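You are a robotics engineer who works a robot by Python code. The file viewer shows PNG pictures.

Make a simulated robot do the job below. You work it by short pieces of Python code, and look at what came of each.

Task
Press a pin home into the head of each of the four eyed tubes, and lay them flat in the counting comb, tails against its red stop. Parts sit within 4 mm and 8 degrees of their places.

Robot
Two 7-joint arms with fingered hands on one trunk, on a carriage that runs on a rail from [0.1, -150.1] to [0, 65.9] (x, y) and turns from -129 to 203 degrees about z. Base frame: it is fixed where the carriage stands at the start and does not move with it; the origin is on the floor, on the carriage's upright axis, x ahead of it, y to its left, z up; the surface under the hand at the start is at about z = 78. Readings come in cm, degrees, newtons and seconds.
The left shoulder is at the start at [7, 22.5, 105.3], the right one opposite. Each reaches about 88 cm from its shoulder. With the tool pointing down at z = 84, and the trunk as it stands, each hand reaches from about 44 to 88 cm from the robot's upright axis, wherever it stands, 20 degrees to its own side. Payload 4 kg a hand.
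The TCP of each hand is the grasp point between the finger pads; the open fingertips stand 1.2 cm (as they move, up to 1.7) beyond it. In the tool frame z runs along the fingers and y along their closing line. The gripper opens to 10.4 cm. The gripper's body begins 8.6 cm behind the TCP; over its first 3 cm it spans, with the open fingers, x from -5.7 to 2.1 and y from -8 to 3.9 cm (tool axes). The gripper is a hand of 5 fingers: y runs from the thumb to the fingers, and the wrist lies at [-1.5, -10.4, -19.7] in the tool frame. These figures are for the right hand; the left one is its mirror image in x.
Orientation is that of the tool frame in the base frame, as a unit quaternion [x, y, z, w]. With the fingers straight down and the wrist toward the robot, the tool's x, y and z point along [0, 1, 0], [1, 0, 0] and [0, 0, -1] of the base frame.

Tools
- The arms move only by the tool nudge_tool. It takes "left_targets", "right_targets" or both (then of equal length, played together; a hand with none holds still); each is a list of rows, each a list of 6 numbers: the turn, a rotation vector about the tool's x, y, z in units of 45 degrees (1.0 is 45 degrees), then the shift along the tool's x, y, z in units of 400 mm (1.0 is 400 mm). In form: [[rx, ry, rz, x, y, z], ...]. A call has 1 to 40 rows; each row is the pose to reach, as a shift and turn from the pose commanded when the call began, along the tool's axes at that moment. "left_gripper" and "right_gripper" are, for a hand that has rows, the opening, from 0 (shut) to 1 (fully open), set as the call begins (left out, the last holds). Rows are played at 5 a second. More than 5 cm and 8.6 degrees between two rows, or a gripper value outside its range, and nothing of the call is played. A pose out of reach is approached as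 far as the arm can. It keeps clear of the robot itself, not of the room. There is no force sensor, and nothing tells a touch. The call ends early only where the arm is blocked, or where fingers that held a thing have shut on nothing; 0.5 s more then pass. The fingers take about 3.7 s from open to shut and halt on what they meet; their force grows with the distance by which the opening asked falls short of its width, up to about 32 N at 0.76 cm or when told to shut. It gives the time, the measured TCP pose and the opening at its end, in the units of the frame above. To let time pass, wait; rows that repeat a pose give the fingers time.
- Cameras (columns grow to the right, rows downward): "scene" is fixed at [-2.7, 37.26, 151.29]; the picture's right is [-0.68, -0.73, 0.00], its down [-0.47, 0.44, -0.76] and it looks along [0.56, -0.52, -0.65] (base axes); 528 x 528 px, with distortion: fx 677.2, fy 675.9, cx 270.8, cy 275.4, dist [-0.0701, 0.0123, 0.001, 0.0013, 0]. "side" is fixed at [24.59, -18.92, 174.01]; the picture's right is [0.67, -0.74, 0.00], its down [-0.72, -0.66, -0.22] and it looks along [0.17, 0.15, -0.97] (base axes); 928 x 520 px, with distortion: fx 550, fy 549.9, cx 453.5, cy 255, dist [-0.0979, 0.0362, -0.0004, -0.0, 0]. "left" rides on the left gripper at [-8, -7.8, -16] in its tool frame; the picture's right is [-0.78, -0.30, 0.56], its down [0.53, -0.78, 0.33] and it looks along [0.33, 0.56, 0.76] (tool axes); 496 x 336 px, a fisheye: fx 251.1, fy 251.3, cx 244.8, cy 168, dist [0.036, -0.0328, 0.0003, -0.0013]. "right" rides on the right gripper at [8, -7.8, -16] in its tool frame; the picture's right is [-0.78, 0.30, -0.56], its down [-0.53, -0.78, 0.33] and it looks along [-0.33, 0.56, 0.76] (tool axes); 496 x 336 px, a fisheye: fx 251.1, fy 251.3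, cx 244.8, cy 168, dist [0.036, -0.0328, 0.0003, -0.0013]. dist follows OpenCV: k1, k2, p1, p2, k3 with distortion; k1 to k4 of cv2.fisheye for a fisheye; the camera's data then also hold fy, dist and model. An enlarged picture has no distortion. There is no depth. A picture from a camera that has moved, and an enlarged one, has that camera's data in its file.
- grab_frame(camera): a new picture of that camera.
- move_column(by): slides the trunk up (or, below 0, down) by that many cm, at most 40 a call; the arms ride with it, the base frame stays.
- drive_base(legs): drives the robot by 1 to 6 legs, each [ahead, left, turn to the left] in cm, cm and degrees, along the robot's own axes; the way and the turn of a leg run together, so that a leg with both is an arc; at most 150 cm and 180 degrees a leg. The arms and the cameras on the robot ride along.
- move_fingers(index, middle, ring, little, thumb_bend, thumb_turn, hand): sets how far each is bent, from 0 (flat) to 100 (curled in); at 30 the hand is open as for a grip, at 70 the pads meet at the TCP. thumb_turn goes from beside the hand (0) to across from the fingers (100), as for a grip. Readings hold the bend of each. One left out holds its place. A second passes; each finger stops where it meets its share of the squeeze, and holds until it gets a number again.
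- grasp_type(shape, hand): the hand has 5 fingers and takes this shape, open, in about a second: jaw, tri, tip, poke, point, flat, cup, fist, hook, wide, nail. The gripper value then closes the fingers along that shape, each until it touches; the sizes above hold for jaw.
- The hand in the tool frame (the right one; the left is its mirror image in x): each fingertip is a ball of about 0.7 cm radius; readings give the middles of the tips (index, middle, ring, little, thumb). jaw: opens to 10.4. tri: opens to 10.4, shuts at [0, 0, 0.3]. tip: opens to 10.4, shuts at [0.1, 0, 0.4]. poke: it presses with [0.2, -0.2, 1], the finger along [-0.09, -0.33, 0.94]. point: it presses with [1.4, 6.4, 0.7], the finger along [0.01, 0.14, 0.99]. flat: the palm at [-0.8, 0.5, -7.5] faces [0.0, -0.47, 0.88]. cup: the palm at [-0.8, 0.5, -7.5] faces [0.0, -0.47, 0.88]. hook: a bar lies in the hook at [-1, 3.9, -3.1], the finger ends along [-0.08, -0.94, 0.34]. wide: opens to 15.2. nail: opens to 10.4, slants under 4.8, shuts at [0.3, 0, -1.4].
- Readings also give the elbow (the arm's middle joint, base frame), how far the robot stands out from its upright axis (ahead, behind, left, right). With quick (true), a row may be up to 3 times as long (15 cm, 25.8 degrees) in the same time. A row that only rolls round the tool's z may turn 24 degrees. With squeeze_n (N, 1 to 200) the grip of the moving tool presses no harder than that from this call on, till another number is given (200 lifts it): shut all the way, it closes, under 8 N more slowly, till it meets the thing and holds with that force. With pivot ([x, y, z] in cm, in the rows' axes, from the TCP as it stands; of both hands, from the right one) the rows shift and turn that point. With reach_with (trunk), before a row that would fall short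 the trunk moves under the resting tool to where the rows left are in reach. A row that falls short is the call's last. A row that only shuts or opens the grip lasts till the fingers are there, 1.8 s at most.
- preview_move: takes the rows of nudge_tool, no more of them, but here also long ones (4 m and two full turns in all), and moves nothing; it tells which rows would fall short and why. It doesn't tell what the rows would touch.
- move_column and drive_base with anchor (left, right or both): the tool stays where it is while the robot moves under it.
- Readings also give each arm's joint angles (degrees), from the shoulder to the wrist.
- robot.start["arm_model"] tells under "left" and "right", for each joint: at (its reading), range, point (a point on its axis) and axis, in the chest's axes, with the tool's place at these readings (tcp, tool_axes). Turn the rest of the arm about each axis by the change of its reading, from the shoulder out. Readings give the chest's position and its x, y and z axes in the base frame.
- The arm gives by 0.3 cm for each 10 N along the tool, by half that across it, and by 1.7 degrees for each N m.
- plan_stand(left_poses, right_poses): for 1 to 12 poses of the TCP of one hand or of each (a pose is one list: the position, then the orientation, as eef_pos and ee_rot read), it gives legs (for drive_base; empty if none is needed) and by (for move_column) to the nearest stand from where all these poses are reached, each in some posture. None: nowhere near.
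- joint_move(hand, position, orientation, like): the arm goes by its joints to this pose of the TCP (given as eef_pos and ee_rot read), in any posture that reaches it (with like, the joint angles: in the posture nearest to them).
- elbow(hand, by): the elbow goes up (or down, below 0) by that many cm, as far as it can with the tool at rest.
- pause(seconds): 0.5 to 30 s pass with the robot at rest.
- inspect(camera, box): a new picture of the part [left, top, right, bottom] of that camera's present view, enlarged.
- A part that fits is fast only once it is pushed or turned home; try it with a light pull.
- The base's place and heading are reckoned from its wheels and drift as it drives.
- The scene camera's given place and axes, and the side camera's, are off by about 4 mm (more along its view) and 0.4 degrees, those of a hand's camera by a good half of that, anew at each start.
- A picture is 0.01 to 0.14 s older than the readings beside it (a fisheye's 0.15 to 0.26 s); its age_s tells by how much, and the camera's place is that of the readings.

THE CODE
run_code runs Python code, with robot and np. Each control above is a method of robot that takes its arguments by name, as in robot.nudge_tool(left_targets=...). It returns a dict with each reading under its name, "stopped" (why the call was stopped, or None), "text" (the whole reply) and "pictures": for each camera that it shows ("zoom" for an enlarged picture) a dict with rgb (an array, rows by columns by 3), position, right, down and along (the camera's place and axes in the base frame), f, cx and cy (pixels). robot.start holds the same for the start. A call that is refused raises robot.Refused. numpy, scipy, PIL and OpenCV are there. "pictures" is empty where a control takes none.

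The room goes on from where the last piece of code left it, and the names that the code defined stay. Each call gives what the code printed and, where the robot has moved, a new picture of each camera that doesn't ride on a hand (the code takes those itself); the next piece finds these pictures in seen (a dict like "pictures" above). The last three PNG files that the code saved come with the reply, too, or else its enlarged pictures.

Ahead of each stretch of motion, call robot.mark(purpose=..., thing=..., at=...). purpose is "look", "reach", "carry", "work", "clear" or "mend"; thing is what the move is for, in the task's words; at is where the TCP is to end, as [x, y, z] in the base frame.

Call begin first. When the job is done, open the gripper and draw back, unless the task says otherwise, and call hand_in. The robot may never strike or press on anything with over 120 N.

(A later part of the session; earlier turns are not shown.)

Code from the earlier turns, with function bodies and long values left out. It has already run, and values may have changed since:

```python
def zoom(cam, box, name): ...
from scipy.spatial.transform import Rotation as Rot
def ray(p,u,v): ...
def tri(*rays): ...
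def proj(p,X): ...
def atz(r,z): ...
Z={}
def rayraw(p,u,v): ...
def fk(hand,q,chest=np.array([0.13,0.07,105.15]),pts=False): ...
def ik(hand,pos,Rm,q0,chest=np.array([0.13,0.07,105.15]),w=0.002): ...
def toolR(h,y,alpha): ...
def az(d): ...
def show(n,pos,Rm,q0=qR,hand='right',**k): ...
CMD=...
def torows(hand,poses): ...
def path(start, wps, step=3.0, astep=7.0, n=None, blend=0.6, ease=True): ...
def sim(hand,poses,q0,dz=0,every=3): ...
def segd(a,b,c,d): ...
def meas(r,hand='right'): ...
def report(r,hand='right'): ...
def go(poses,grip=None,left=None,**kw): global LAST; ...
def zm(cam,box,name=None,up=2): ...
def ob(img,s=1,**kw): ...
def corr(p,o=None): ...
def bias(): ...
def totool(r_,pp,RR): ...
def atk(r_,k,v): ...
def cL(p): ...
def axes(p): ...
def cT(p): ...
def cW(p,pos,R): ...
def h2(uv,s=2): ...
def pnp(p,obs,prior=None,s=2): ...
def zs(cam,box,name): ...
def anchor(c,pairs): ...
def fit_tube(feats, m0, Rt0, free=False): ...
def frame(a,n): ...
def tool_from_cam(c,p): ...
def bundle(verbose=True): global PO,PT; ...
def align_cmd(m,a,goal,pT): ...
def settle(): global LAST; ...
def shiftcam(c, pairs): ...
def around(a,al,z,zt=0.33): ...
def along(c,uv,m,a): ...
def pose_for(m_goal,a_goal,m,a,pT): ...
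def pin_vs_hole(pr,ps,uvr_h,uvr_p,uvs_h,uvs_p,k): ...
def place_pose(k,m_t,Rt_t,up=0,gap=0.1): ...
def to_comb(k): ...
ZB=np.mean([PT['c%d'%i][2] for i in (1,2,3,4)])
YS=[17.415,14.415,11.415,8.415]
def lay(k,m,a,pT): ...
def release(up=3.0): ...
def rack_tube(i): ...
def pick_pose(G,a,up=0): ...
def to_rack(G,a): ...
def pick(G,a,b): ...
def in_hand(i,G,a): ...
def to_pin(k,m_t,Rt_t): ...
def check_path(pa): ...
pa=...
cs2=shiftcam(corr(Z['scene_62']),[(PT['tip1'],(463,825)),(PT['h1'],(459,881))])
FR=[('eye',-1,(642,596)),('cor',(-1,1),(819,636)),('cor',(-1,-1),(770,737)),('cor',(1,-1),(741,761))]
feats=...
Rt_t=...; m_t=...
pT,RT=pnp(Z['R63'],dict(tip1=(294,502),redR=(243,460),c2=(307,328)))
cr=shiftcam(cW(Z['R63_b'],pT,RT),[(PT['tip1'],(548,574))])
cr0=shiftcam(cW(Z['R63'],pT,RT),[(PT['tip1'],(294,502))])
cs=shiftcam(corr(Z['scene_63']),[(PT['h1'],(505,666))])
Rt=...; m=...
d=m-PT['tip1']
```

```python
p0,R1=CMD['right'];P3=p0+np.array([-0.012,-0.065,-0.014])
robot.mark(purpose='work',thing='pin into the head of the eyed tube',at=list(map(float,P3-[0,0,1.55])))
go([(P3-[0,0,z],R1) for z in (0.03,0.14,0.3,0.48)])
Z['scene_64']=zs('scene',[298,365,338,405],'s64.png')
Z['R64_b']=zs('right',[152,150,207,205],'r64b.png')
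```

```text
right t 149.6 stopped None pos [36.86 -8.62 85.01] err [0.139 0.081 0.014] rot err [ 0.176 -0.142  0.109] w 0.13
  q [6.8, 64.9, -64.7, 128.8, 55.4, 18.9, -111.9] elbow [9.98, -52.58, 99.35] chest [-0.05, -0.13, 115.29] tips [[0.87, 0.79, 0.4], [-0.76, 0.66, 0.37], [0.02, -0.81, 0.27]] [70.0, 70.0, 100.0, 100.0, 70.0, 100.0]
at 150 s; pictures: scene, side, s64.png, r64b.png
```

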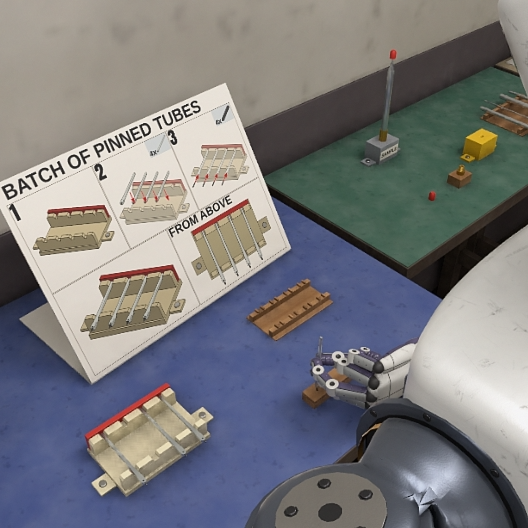

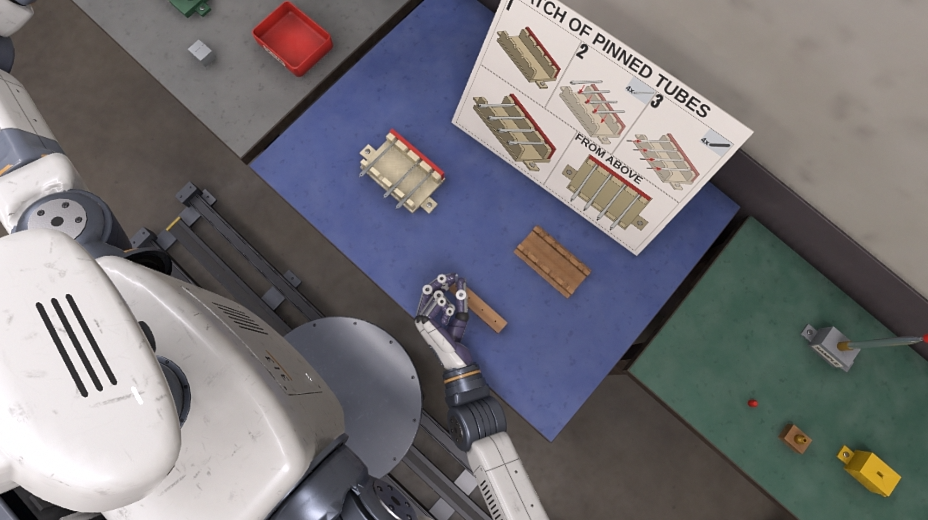

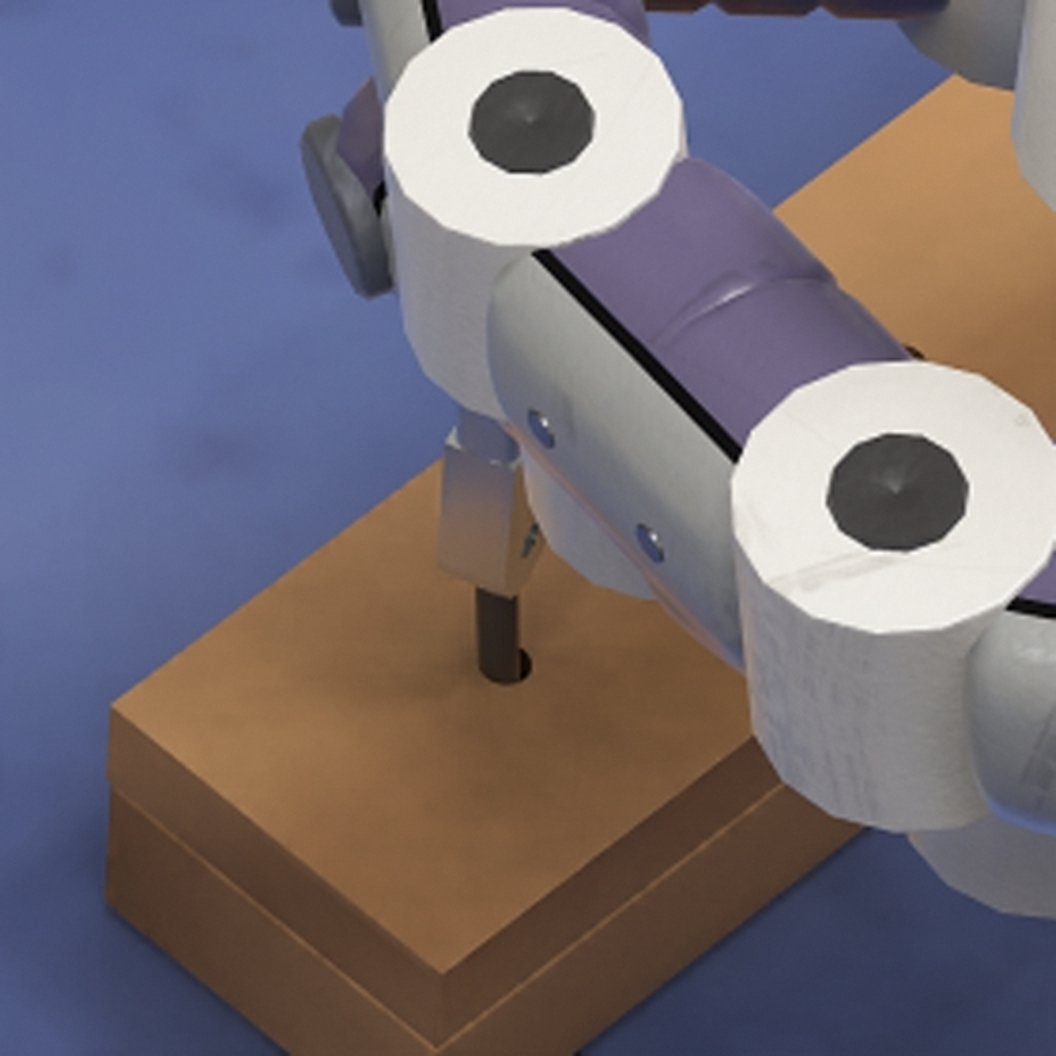

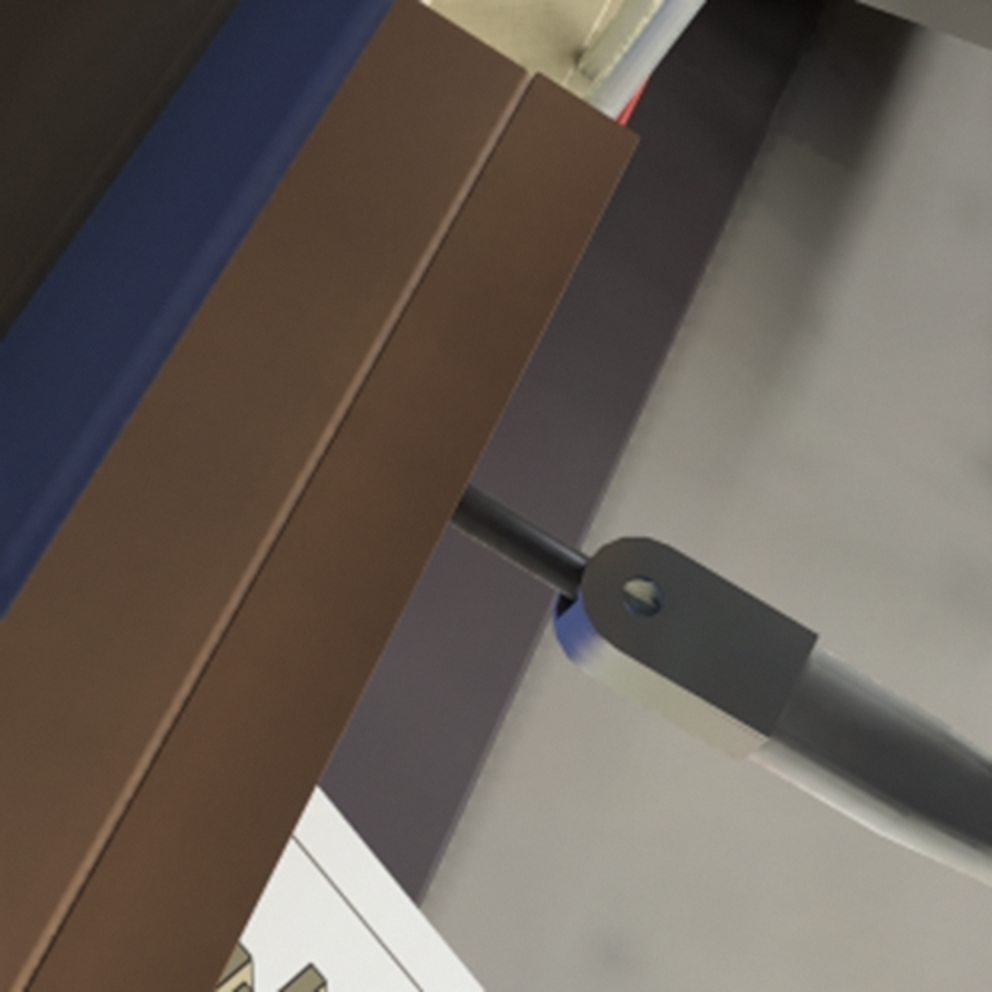

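```python
P3=P3+[-0.05,-0.05,0]
go([(P3-[0,0,z],R1) for z in (0.62,0.85,1.1,1.35,1.55)])
Z['scene_65']=zs('scene',[298,365,338,405],'s65.png')
Z['R65_b']=zs('right',[152,150,207,205],'r65b.png')
```

```text
right t 151.0 stopped None pos [36.74 -8.56 84.24] err [0.069 0.191 0.314] rot err [ 0.048 -0.332  0.113] w 0.17
  q [7.1, 64.2, -65.8, 127.3, 53.8, 19.6, -111.0] elbow [10.0, -52.34, 99.3] chest [-0.12, -0.01, 115.32] tips [[0.82, 0.78, 0.37], [-0.76, 0.66, 0.37], [0.02, -0.81, 0.27]] [70.0, 70.0, 100.0, 100.0, 70.0, 100.0]
at 151 s; pictures: scene, side, s65.png, r65b.png
```

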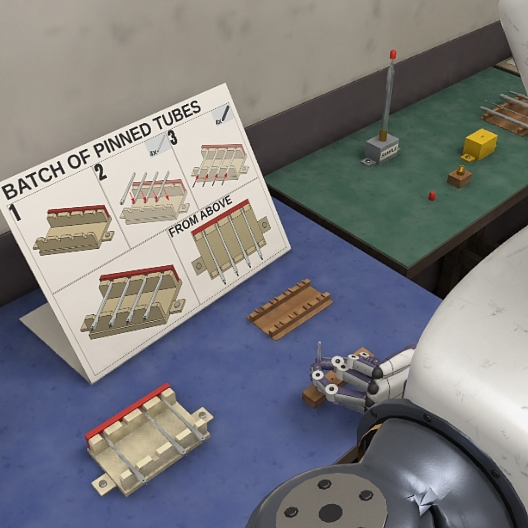

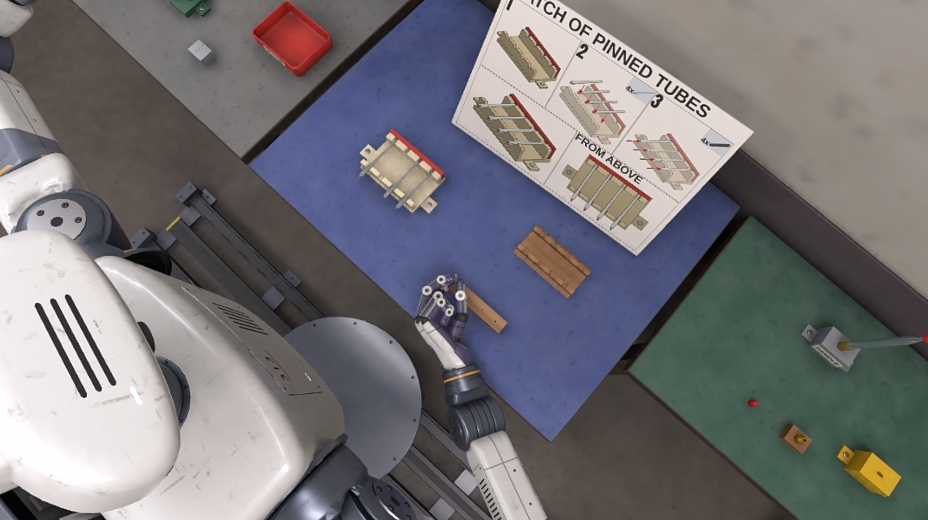

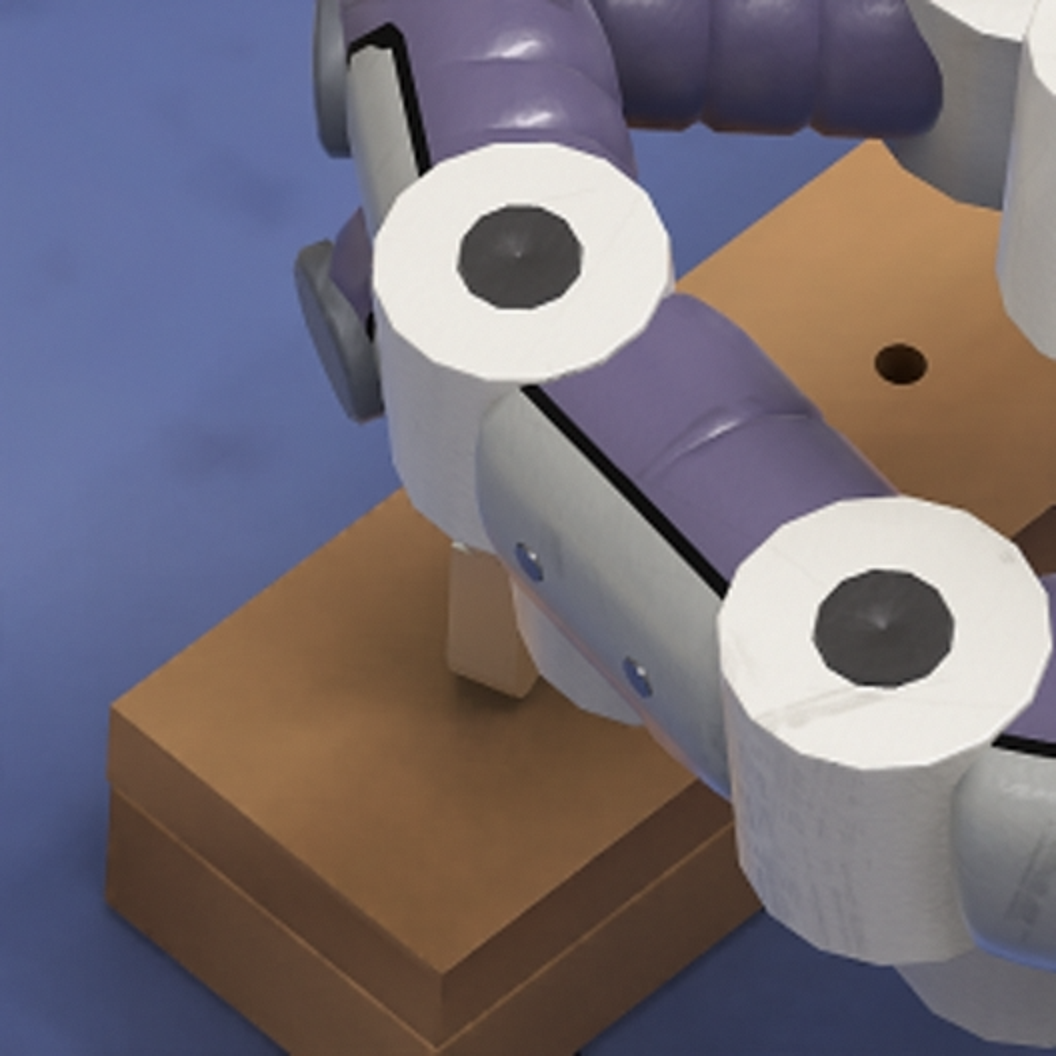

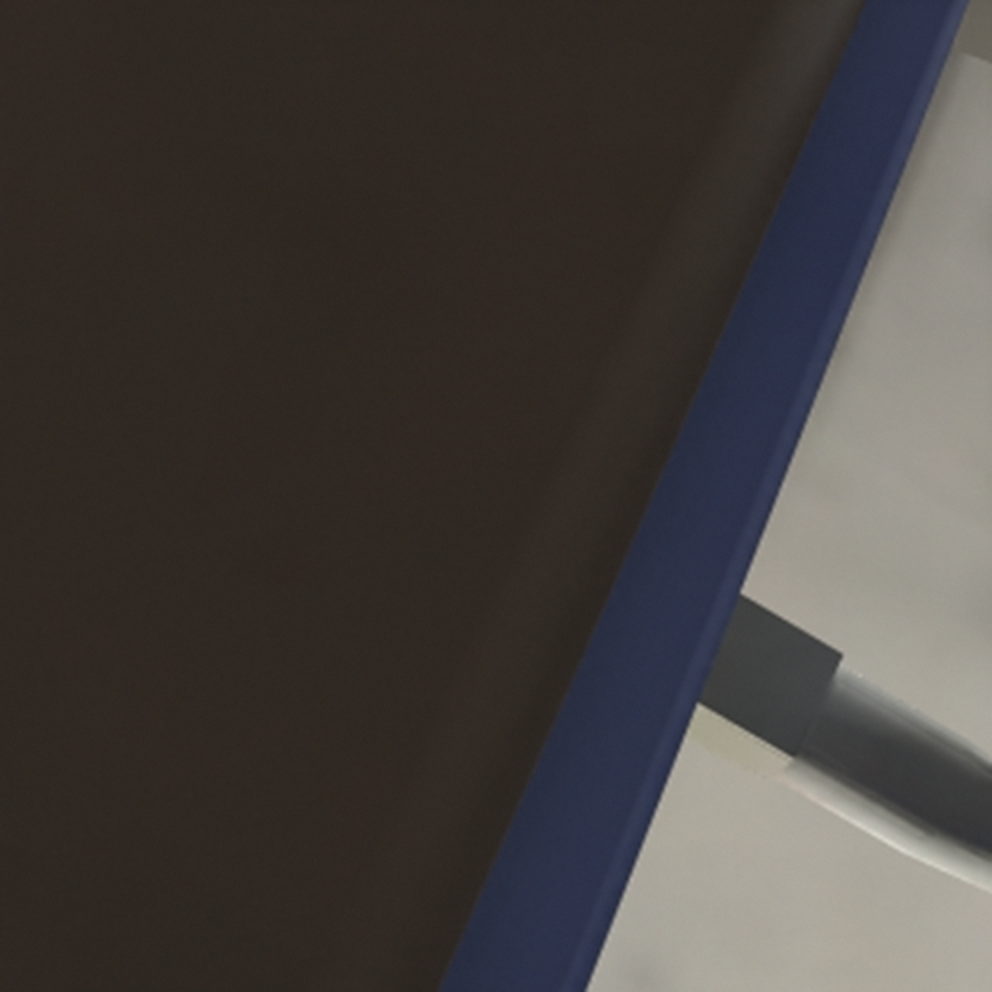

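```python
side=np.array([0.1,-1.1,0])
robot.mark(purpose='work',thing='pin into the head of the eyed tube',at=list(map(float,P3+side-[0,0,0.15])))
go([(P3-[0,0,z],R1) for z in (1.2,0.8,0.4,0.1)]+[(P3+side*f-[0,0,z],R1) for f,z in ((0.35,0),(0.8,0.02),(1,0.15))])
Z['scene_66']=zs('scene',[278,315,368,405],'s66.png')
Z['R66']=zs('right',[140,100,300,260],'r66.png')
Z['R66_b']=zs('right',[152,150,207,205],'r66b.png')
```

```text
right t 152.6 stopped None pos [36.78 -9.83 85.27] err [ 0.009  0.021 -0.056] rot err [-0.014 -0.014  0.11 ] w 0.23
  q [7.3, 67.4, -64.9, 129.2, 53.8, 20.0, -109.0] elbow [9.65, -53.18, 100.81] chest [-0.08, -0.02, 115.31] tips [[0.93, 0.81, 0.42], [-0.82, 0.7, 0.31], [0.13, -0.8, 0.25]] [70.0, 70.0, 100.0, 100.0, 69.0, 100.0]
at 153 s; pictures: scene, side, s66.png, r66.png, r66b.png
```

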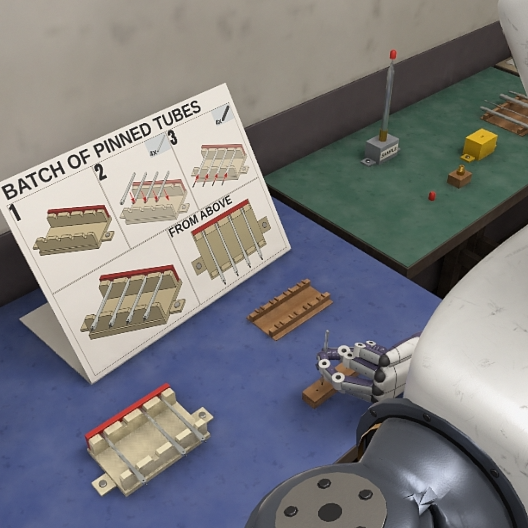

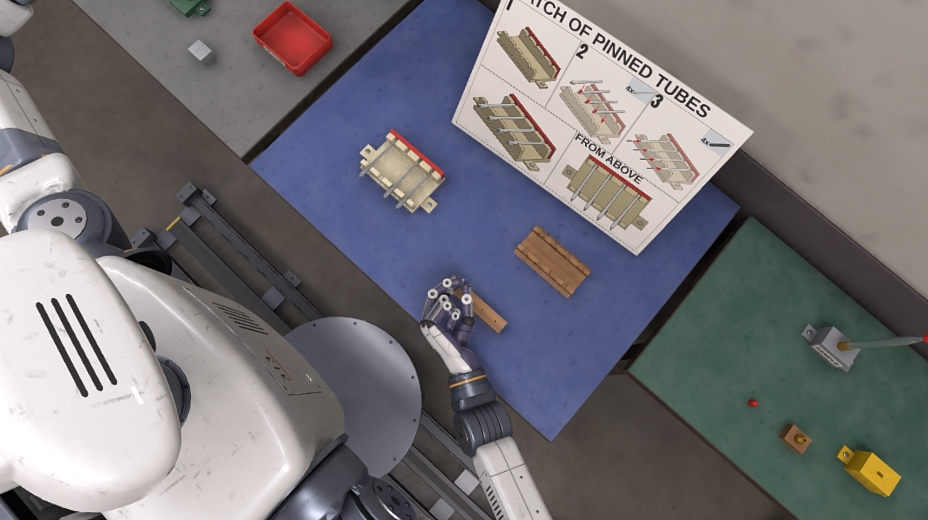

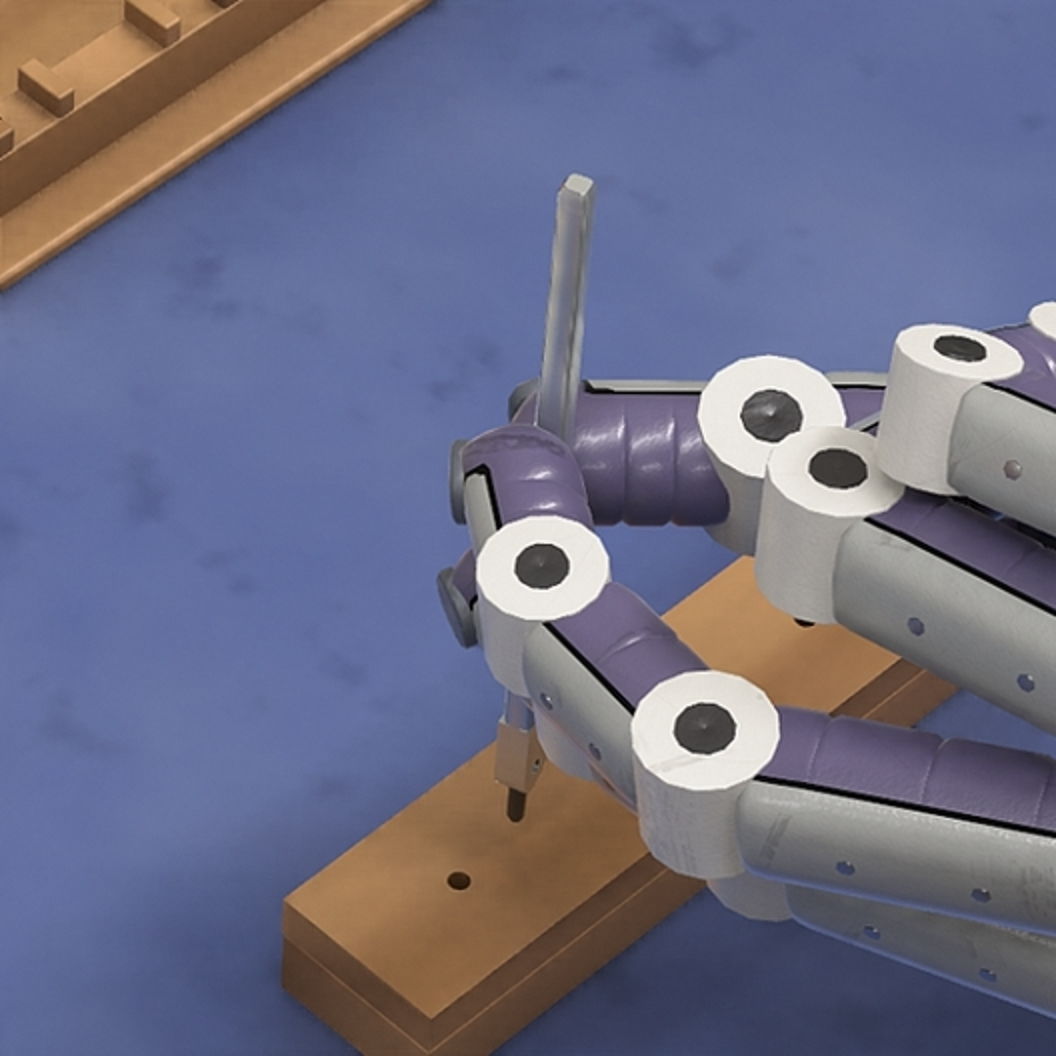

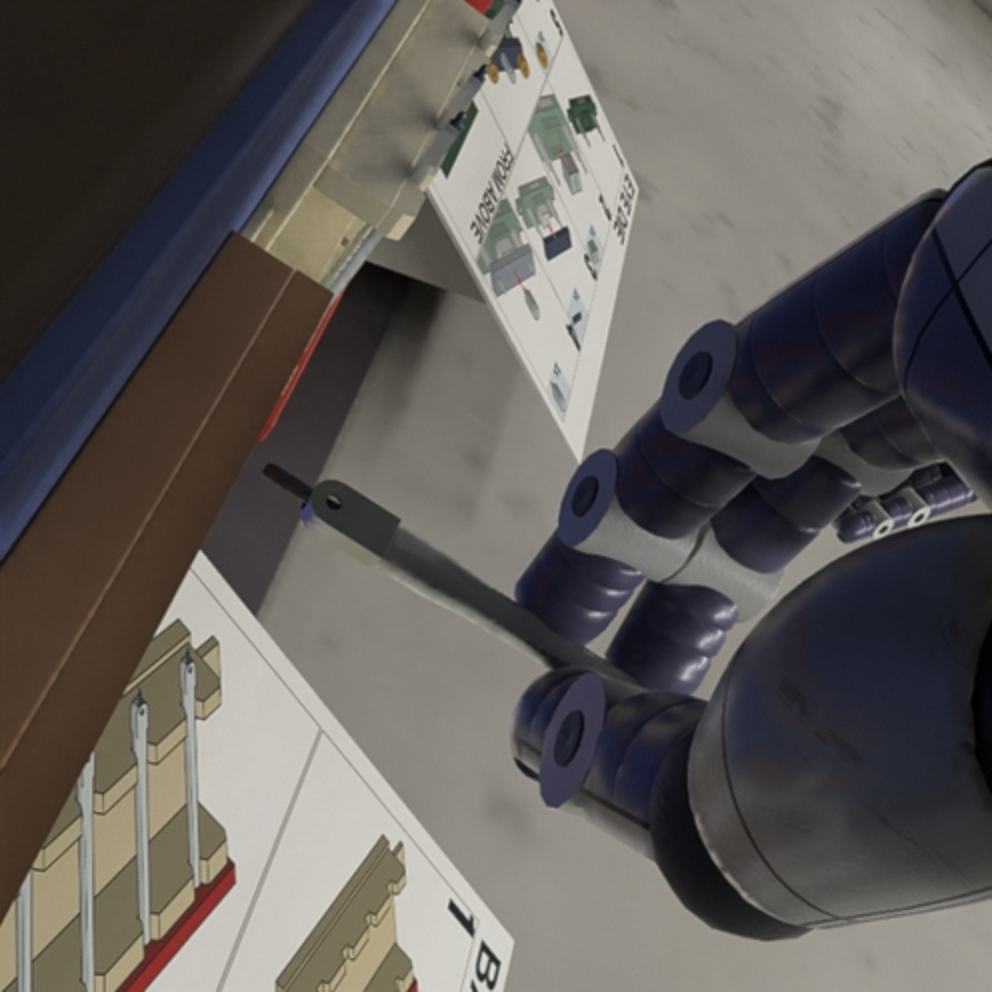

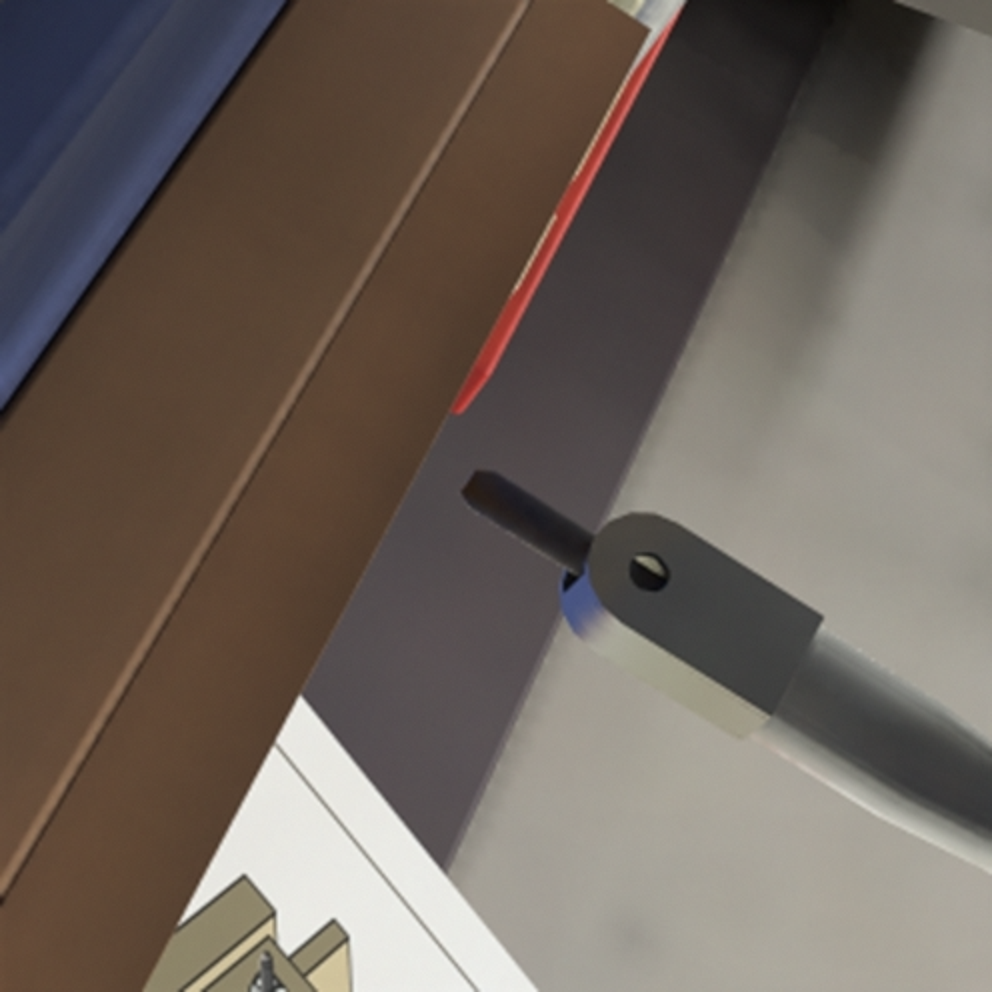

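```python
pc=P3+side-[0,0,0.51]
robot.mark(purpose='work',thing='pin home into the head of the eyed tube',at=list(map(float,pc-[0,0,0.86])))
go([(pc-[0,0,z],R1) for z in (-0.1,0.15,0.4,0.65,0.86)])
Z['scene_67']=zs('scene',[298,365,338,405],'s67.png')
robot.mark(purpose='carry',thing='pinned eyed tube',at=list(map(float,pc+[0,0,1.2])))
go([(pc+[0,0,z],R1) for z in (-0.4,0.2,0.8,1.2)]);settle()
Z['scene_68']=zs('scene',[278,315,368,405],'s68.png')
Z['R68']=zs('right',[140,100,300,260],'r68.png')
Z['R68_b']=zs('right',[152,150,207,205],'r68b.png')
```

```text
right t 154.0 stopped None pos [36.91 -9.69 84.32] err [0.139 0.161 0.214] rot err [ 0.207 -0.301  0.11 ] w 0.12
  q [7.7, 66.3, -66.3, 127.3, 51.7, 21.3, -107.8] elbow [10.03, -53.0, 100.25] chest [-0.15, -0.0, 115.32] tips [[0.78, 0.71, 0.41], [-0.83, 0.68, 0.36], [-0.04, -0.74, 0.35]] [70.0, 70.0, 100.0, 100.0, 70.0, 100.0]
right t 155.1 stopped None pos [36.87 -9.7  86.18] err [0.099 0.151 0.014] rot err [-0.045  0.145  0.108] w 0.2
  q [6.3, 67.9, -63.1, 130.7, 54.9, 19.0, -109.6] elbow [9.81, -53.41, 100.94] chest [-0.08, -0.02, 115.31] tips [[0.89, 0.8, 0.42], [-0.83, 0.68, 0.36], [0.11, -0.79, 0.31]] [70.0, 70.0, 100.0, 100.0, 69.0, 100.0]
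right t 155.6 stopped None pos [36.87 -9.7  86.16] err [ 0.099  0.151 -0.006] rot err [0.051 0.083 0.203] w 0.2
  q [6.3, 67.9, -63.2, 130.6, 54.8, 19.0, -109.6] elbow [9.81, -53.41, 100.94] chest [-0.08, -0.02, 115.32] tips [[0.89, 0.8, 0.42], [-0.83, 0.68, 0.36], [0.11, -0.79, 0.31]] [70.0, 70.0, 100.0, 100.0, 69.0, 100.0]
at 156 s; pictures: scene, side, s68.png, r68.png, r68b.png
```

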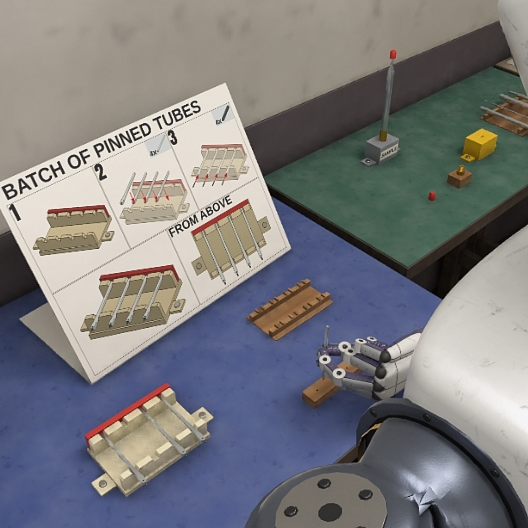

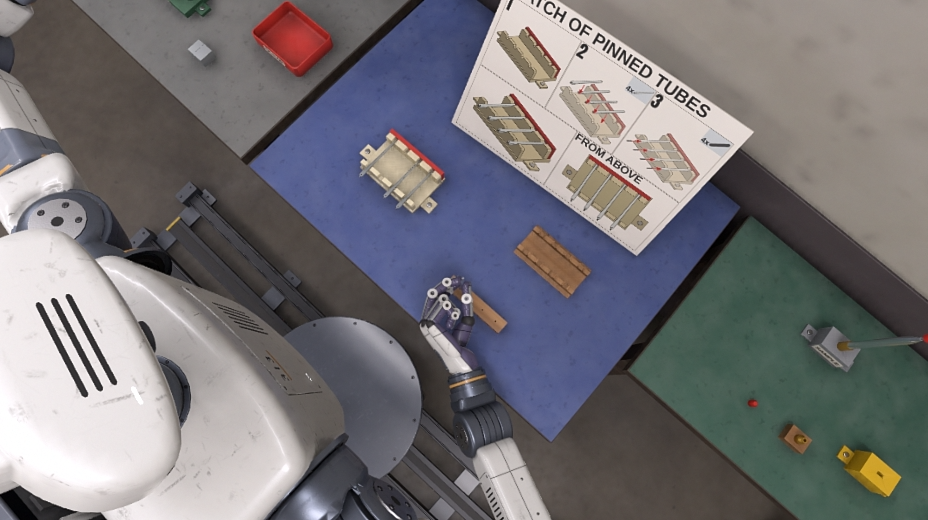

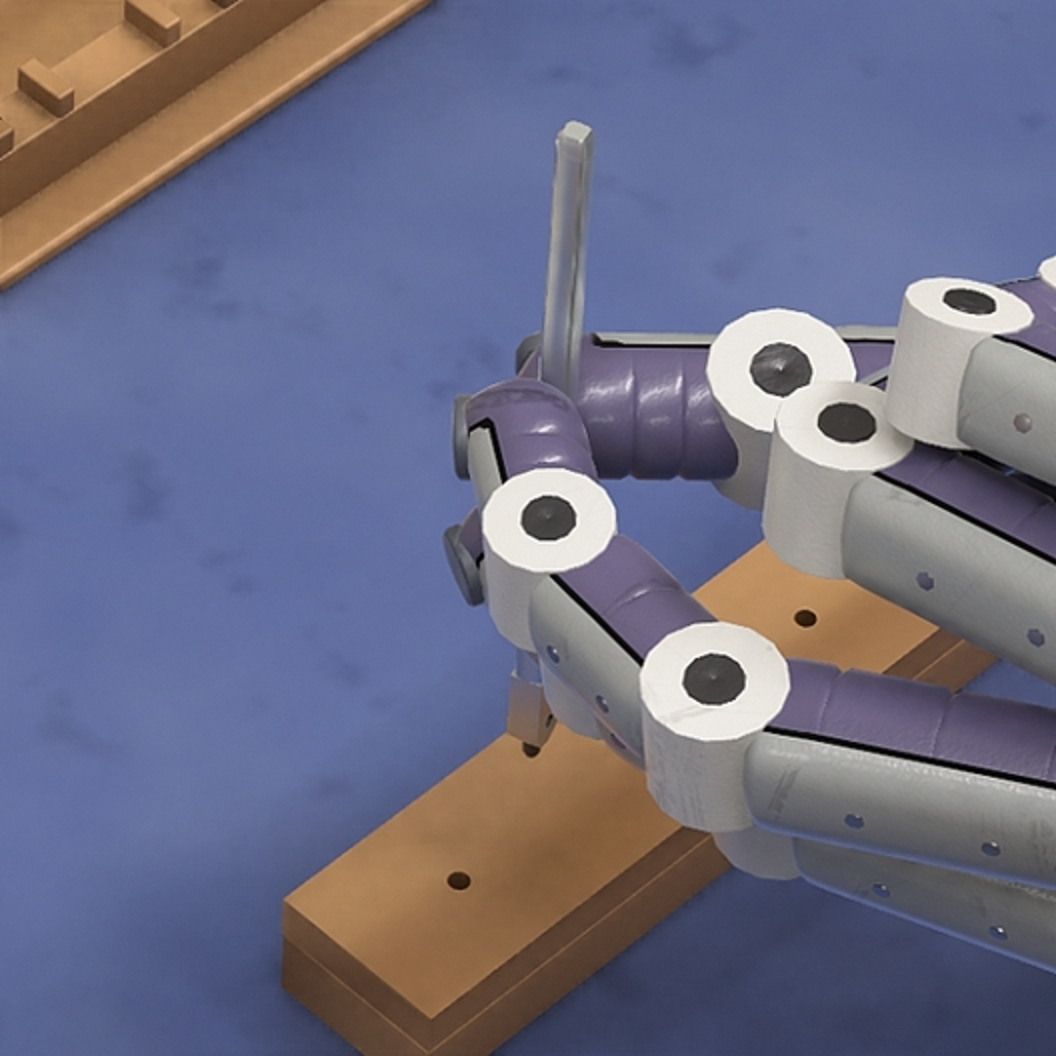

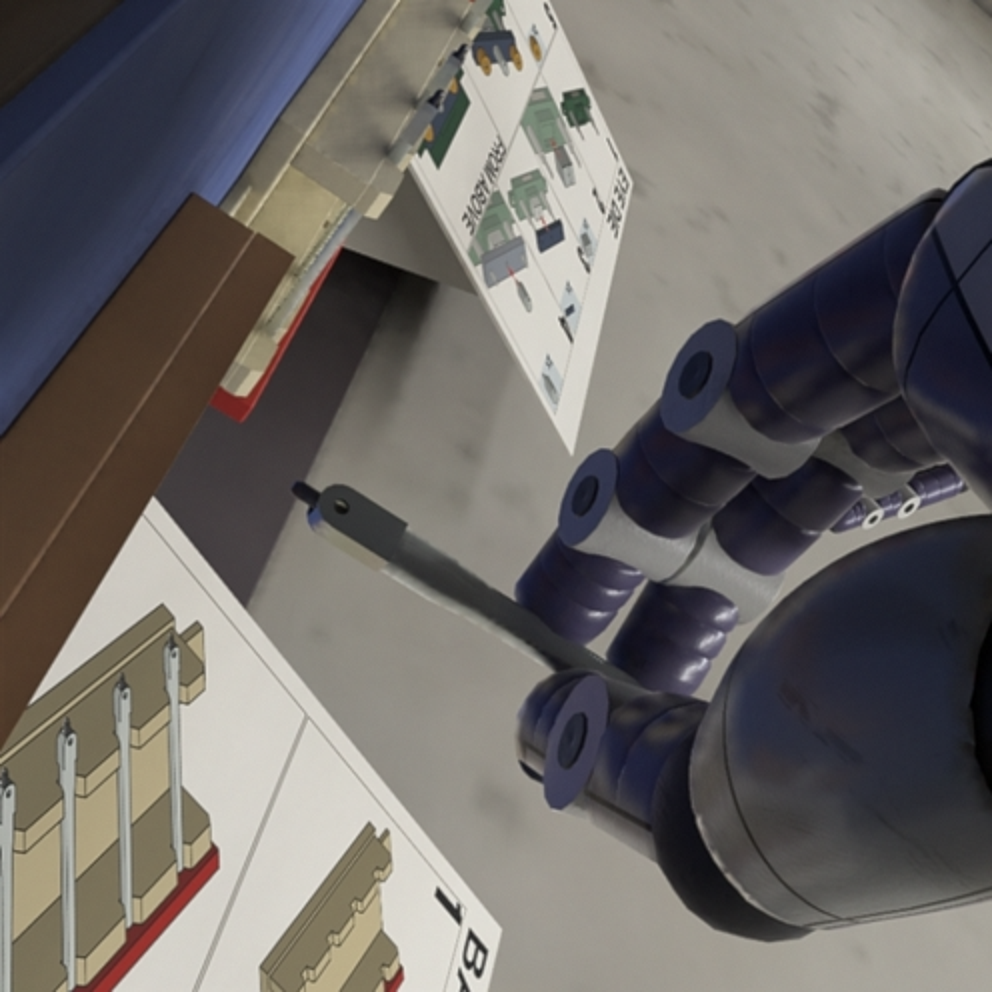

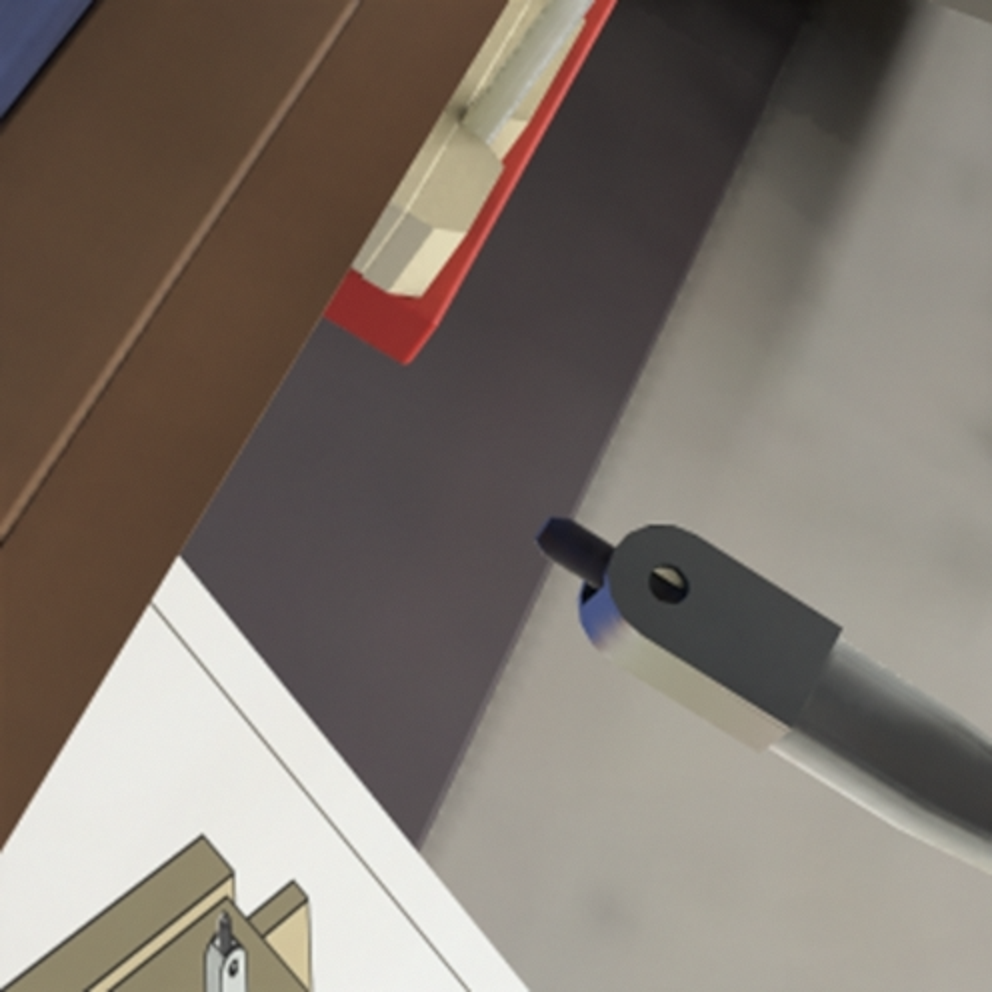

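```python
pT,RT=pnp(Z['R68'],dict(redR=(242,422),c2=(295,257)))
cr=shiftcam(cW(Z['R68_b'],pT,RT),[(PT['redR'],(407,366))]);cr=cW(Z['R68_b'],pT+[0,0,-0.025],RT)
cr0=cW(Z['R68'],pT,RT)
feats=[(cr,'eye',-1,(668,584)),(cr,'cor',(-1,1),(842,629)),(cr,'cor',(-1,-1),(791,728)),(cr,'cor',(1,-1),(761,752)),(cr0,'line',0,(490,617)),(cs2,'tail',0,(575,131)),(cs2,'eye',-1,(549,722)),(cs2,'cor',(1,1),(511,676)),(cs2,'cor',(-1,1),(540,687))]
m,Rt=fit_tube(feats,pT+RT@m_t,RT@Rt_t)
pr=-along(cr,(542,528),m,Rt[:,0]);print('protrusion',pr,'gap',m[2]-pr-ZB)
m_t=RT.T@(m-pT);Rt_t=RT.T@Rt;print(m_t,Rt_t)
# knuckles as they stood in slot 2
p59,R59=pnp(Z['R59'],dict(f12a=(556,189),f12b=(590,211),f23a=(492,319),f23b=(531,345),screwR=(427,741),tabR1=(452,833),tabR2=(327,775),redR=(808,787)),prior=(np.array([44.91,11.47,81.1]),place_pose(2,m_t,Rt_t)[1]))
c1=corr(Z['scene_59']);c2=cW(Z['R59'],p59,R59)
for nm,us,ur in (('iDIP',(610,535),(608,241)),('iPIP',(568,480),(693,152)),('thumb',(724,386),(603,421))):
    X,e=tri(ray(c1,*h2(us)),ray(c2,*h2(ur)));print(nm,X,e,'rel',X[1]-YS[2],X[2]-80.87)
    if nm=='iDIP': xi=X[0]
    if nm=='iPIP': xp=X[0]
for nm,us,xx in (('mDIP',(513,519),xi+1.85),('mPIP',(443,468),xp+2.0)):
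    o,dv=ray(c1,*h2(us));X=o+dv*(xx-o[0])/dv[0];print(nm,X,'rel',X[1]-YS[2],X[2]-80.87)
```

```text
pnp [ 0.035 -0.009 -0.106 -0.005 -0.033  0.06 ] res 0.07503610158678953
shift [-0.033  0.028  0.008] [array([-0., -0.])]
res [-0.2  0.1 -0.6  0.6  0.2 -0.3 -0.3 -0.7  3.2 -0.  -0.8 -0.2 -0.5  0.1 -0.9  0.6 -0.6] 
mouth [36.986 -9.617 81.495] axis [ 0.02  -0.013  1.   ] n [ 0.946  0.324 -0.015]
protrusion 0.35140678742043474 gap 1.495479048973607
[4.55  0.223 0.427] [[-0.999 -0.021 -0.035]
 [-0.034 -0.055  0.998]
 [-0.023  0.998  0.054]]
pnp [-0.05   0.022  0.084 -0.309 -0.366  0.706] res 1.3060030632197197
iDIP [43.1   12.82  82.378] [0.004251459073601533, 0.004251459073600596] rel 1.4046822556689786 1.5084889239256114
iPIP [42.932 13.533 84.82 ] [0.023721881071610596, 0.023721881071613295] rel 2.1176630501568727 3.949655796973886
thumb [44.044  9.577 82.862] [0.02425175217677646, 0.024251752176771144] rel -1.838397908230709 1.9919167736372856
mDIP [44.95  13.681 81.774] rel 2.265833570449402 0.904168748911232
mPIP [44.932 14.805 84.313] rel 3.389837141472942 3.4425246343316616
at 156 s; pictures: none, as the robot has not moved
```

```python
Rt_true=Rt_t.copy()
Rt_t=Rt_true@Rot.from_rotvec([np.radians(-6),0,0]).as_matrix()
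pa=to_comb(1);Rt_t=Rt_true
print(pa[-1][1],pa[-1][1]@Rt_t)
ok=check_path(pa);cams=np.array([p_+R_@np.array([10.3,-8,-16.8]) for p_,R_ in pa]);camok=((cams[:,0]<25.5)|(cams[:,2]>81.5)).all()
if ok and camok and pa[-1][1][2,1]>0.12:
    robot.mark(purpose='carry',thing='pinned eyed tube',at=list(map(float,pa[-1][0])))
    go(pa);settle()
    Z['scene_69']=zs('scene',[75,370,225,505],'s69.png')
    Z['R69']=zs('right',[120,130,310,320],'r69.png')
    Z['L69']=zs('left',[305,240,395,325],'l69.png')
    c=cW(Z['R69'],*CMD['right'])
    print({n:tuple(map(int,(proj(c,PT[n])*2).round())) for n in ['f01c','f01d','f12a','f12b','f12c','f12d','f23a','f23b','f23c','f23d','screwL','screwR','tabR1','tabR2','redR']})
```

```text
[[-0.999 -0.034 -0.023]
 [-0.037  0.987  0.158]
 [ 0.018  0.159 -0.987]] [[ 1.     0.     0.   ]
 [-0.     0.105  0.995]
 [-0.    -0.995  0.105]]
cam [array([27.2, -9.7, 94.9]), array([28.3, -7.4, 96.4]), array([29.6, -5. , 97.8]), array([31.1, -2.7, 99. ]), array([ 32.7,  -0.3, 100.1]), array([ 34. ,   1.6, 100. ]), array([34.8,  3. , 98.9]), array([34.8,  3.4, 97.7])]
head [array([36.9, -9.5, 82. ]), array([37.4, -7.9, 83.3]), array([38.6, -4.8, 84.4]), array([39.2, -1.2, 85.1]), array([39.2,  2.8, 85.1]), array([39.3,  6.9, 85.1]), array([39.6, 11.1, 85.2]), array([39.9, 14.1, 83.1])]
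16 every row is in reach
right t 159.3 stopped None pos [44.51 14.23 82.08] err [ 0.051 -0.067 -0.076] rot err [-0.049  0.092 -0.099] w 0.2
  q [39.1, 5.2, -51.7, 92.2, 61.4, -73.0, -33.1] elbow [29.42, -24.17, 89.4] chest [-0.09, -0.03, 115.27] tips [[0.89, 0.8, 0.42], [-0.9, 0.67, 0.48], [-0.01, -0.75, 0.31]] [70.0, 70.0, 100.0, 100.0, 69.0, 100.0]
right t 159.9 stopped None pos [44.53 14.24 82.13] err [ 0.071 -0.057 -0.026] rot err [ 0.067 -0.02  -0.11 ] w 0.2
  q [39.1, 5.2, -51.6, 92.3, 61.3, -73.0, -33.1] elbow [29.42, -24.17, 89.4] chest [-0.08, -0.02, 115.27] tips [[0.89, 0.8, 0.42], [-0.9, 0.67, 0.48], [-0.01, -0.75, 0.31]] [70.0, 70.0, 100.0, 100.0, 69.0, 100.0]
{'f01c': (509, 295), 'f01d': (543, 316), 'f12a': (489, 342), 'f12b': (525, 363), 'f12c': (449, 432), 'f12d': (488, 455), 'f23a': (424, 491), 'f23b': (465, 514), 'f23c': (374, 607), 'f23d': (419, 631), 'screwL': (634, 216), 'screwR': (365, 978), 'tabR1': (396, 1084), 'tabR2': (255, 1035), 'redR': (788, 992)}
at 160 s; pictures: scene, side, s69.png, r69.png, l69.png
```

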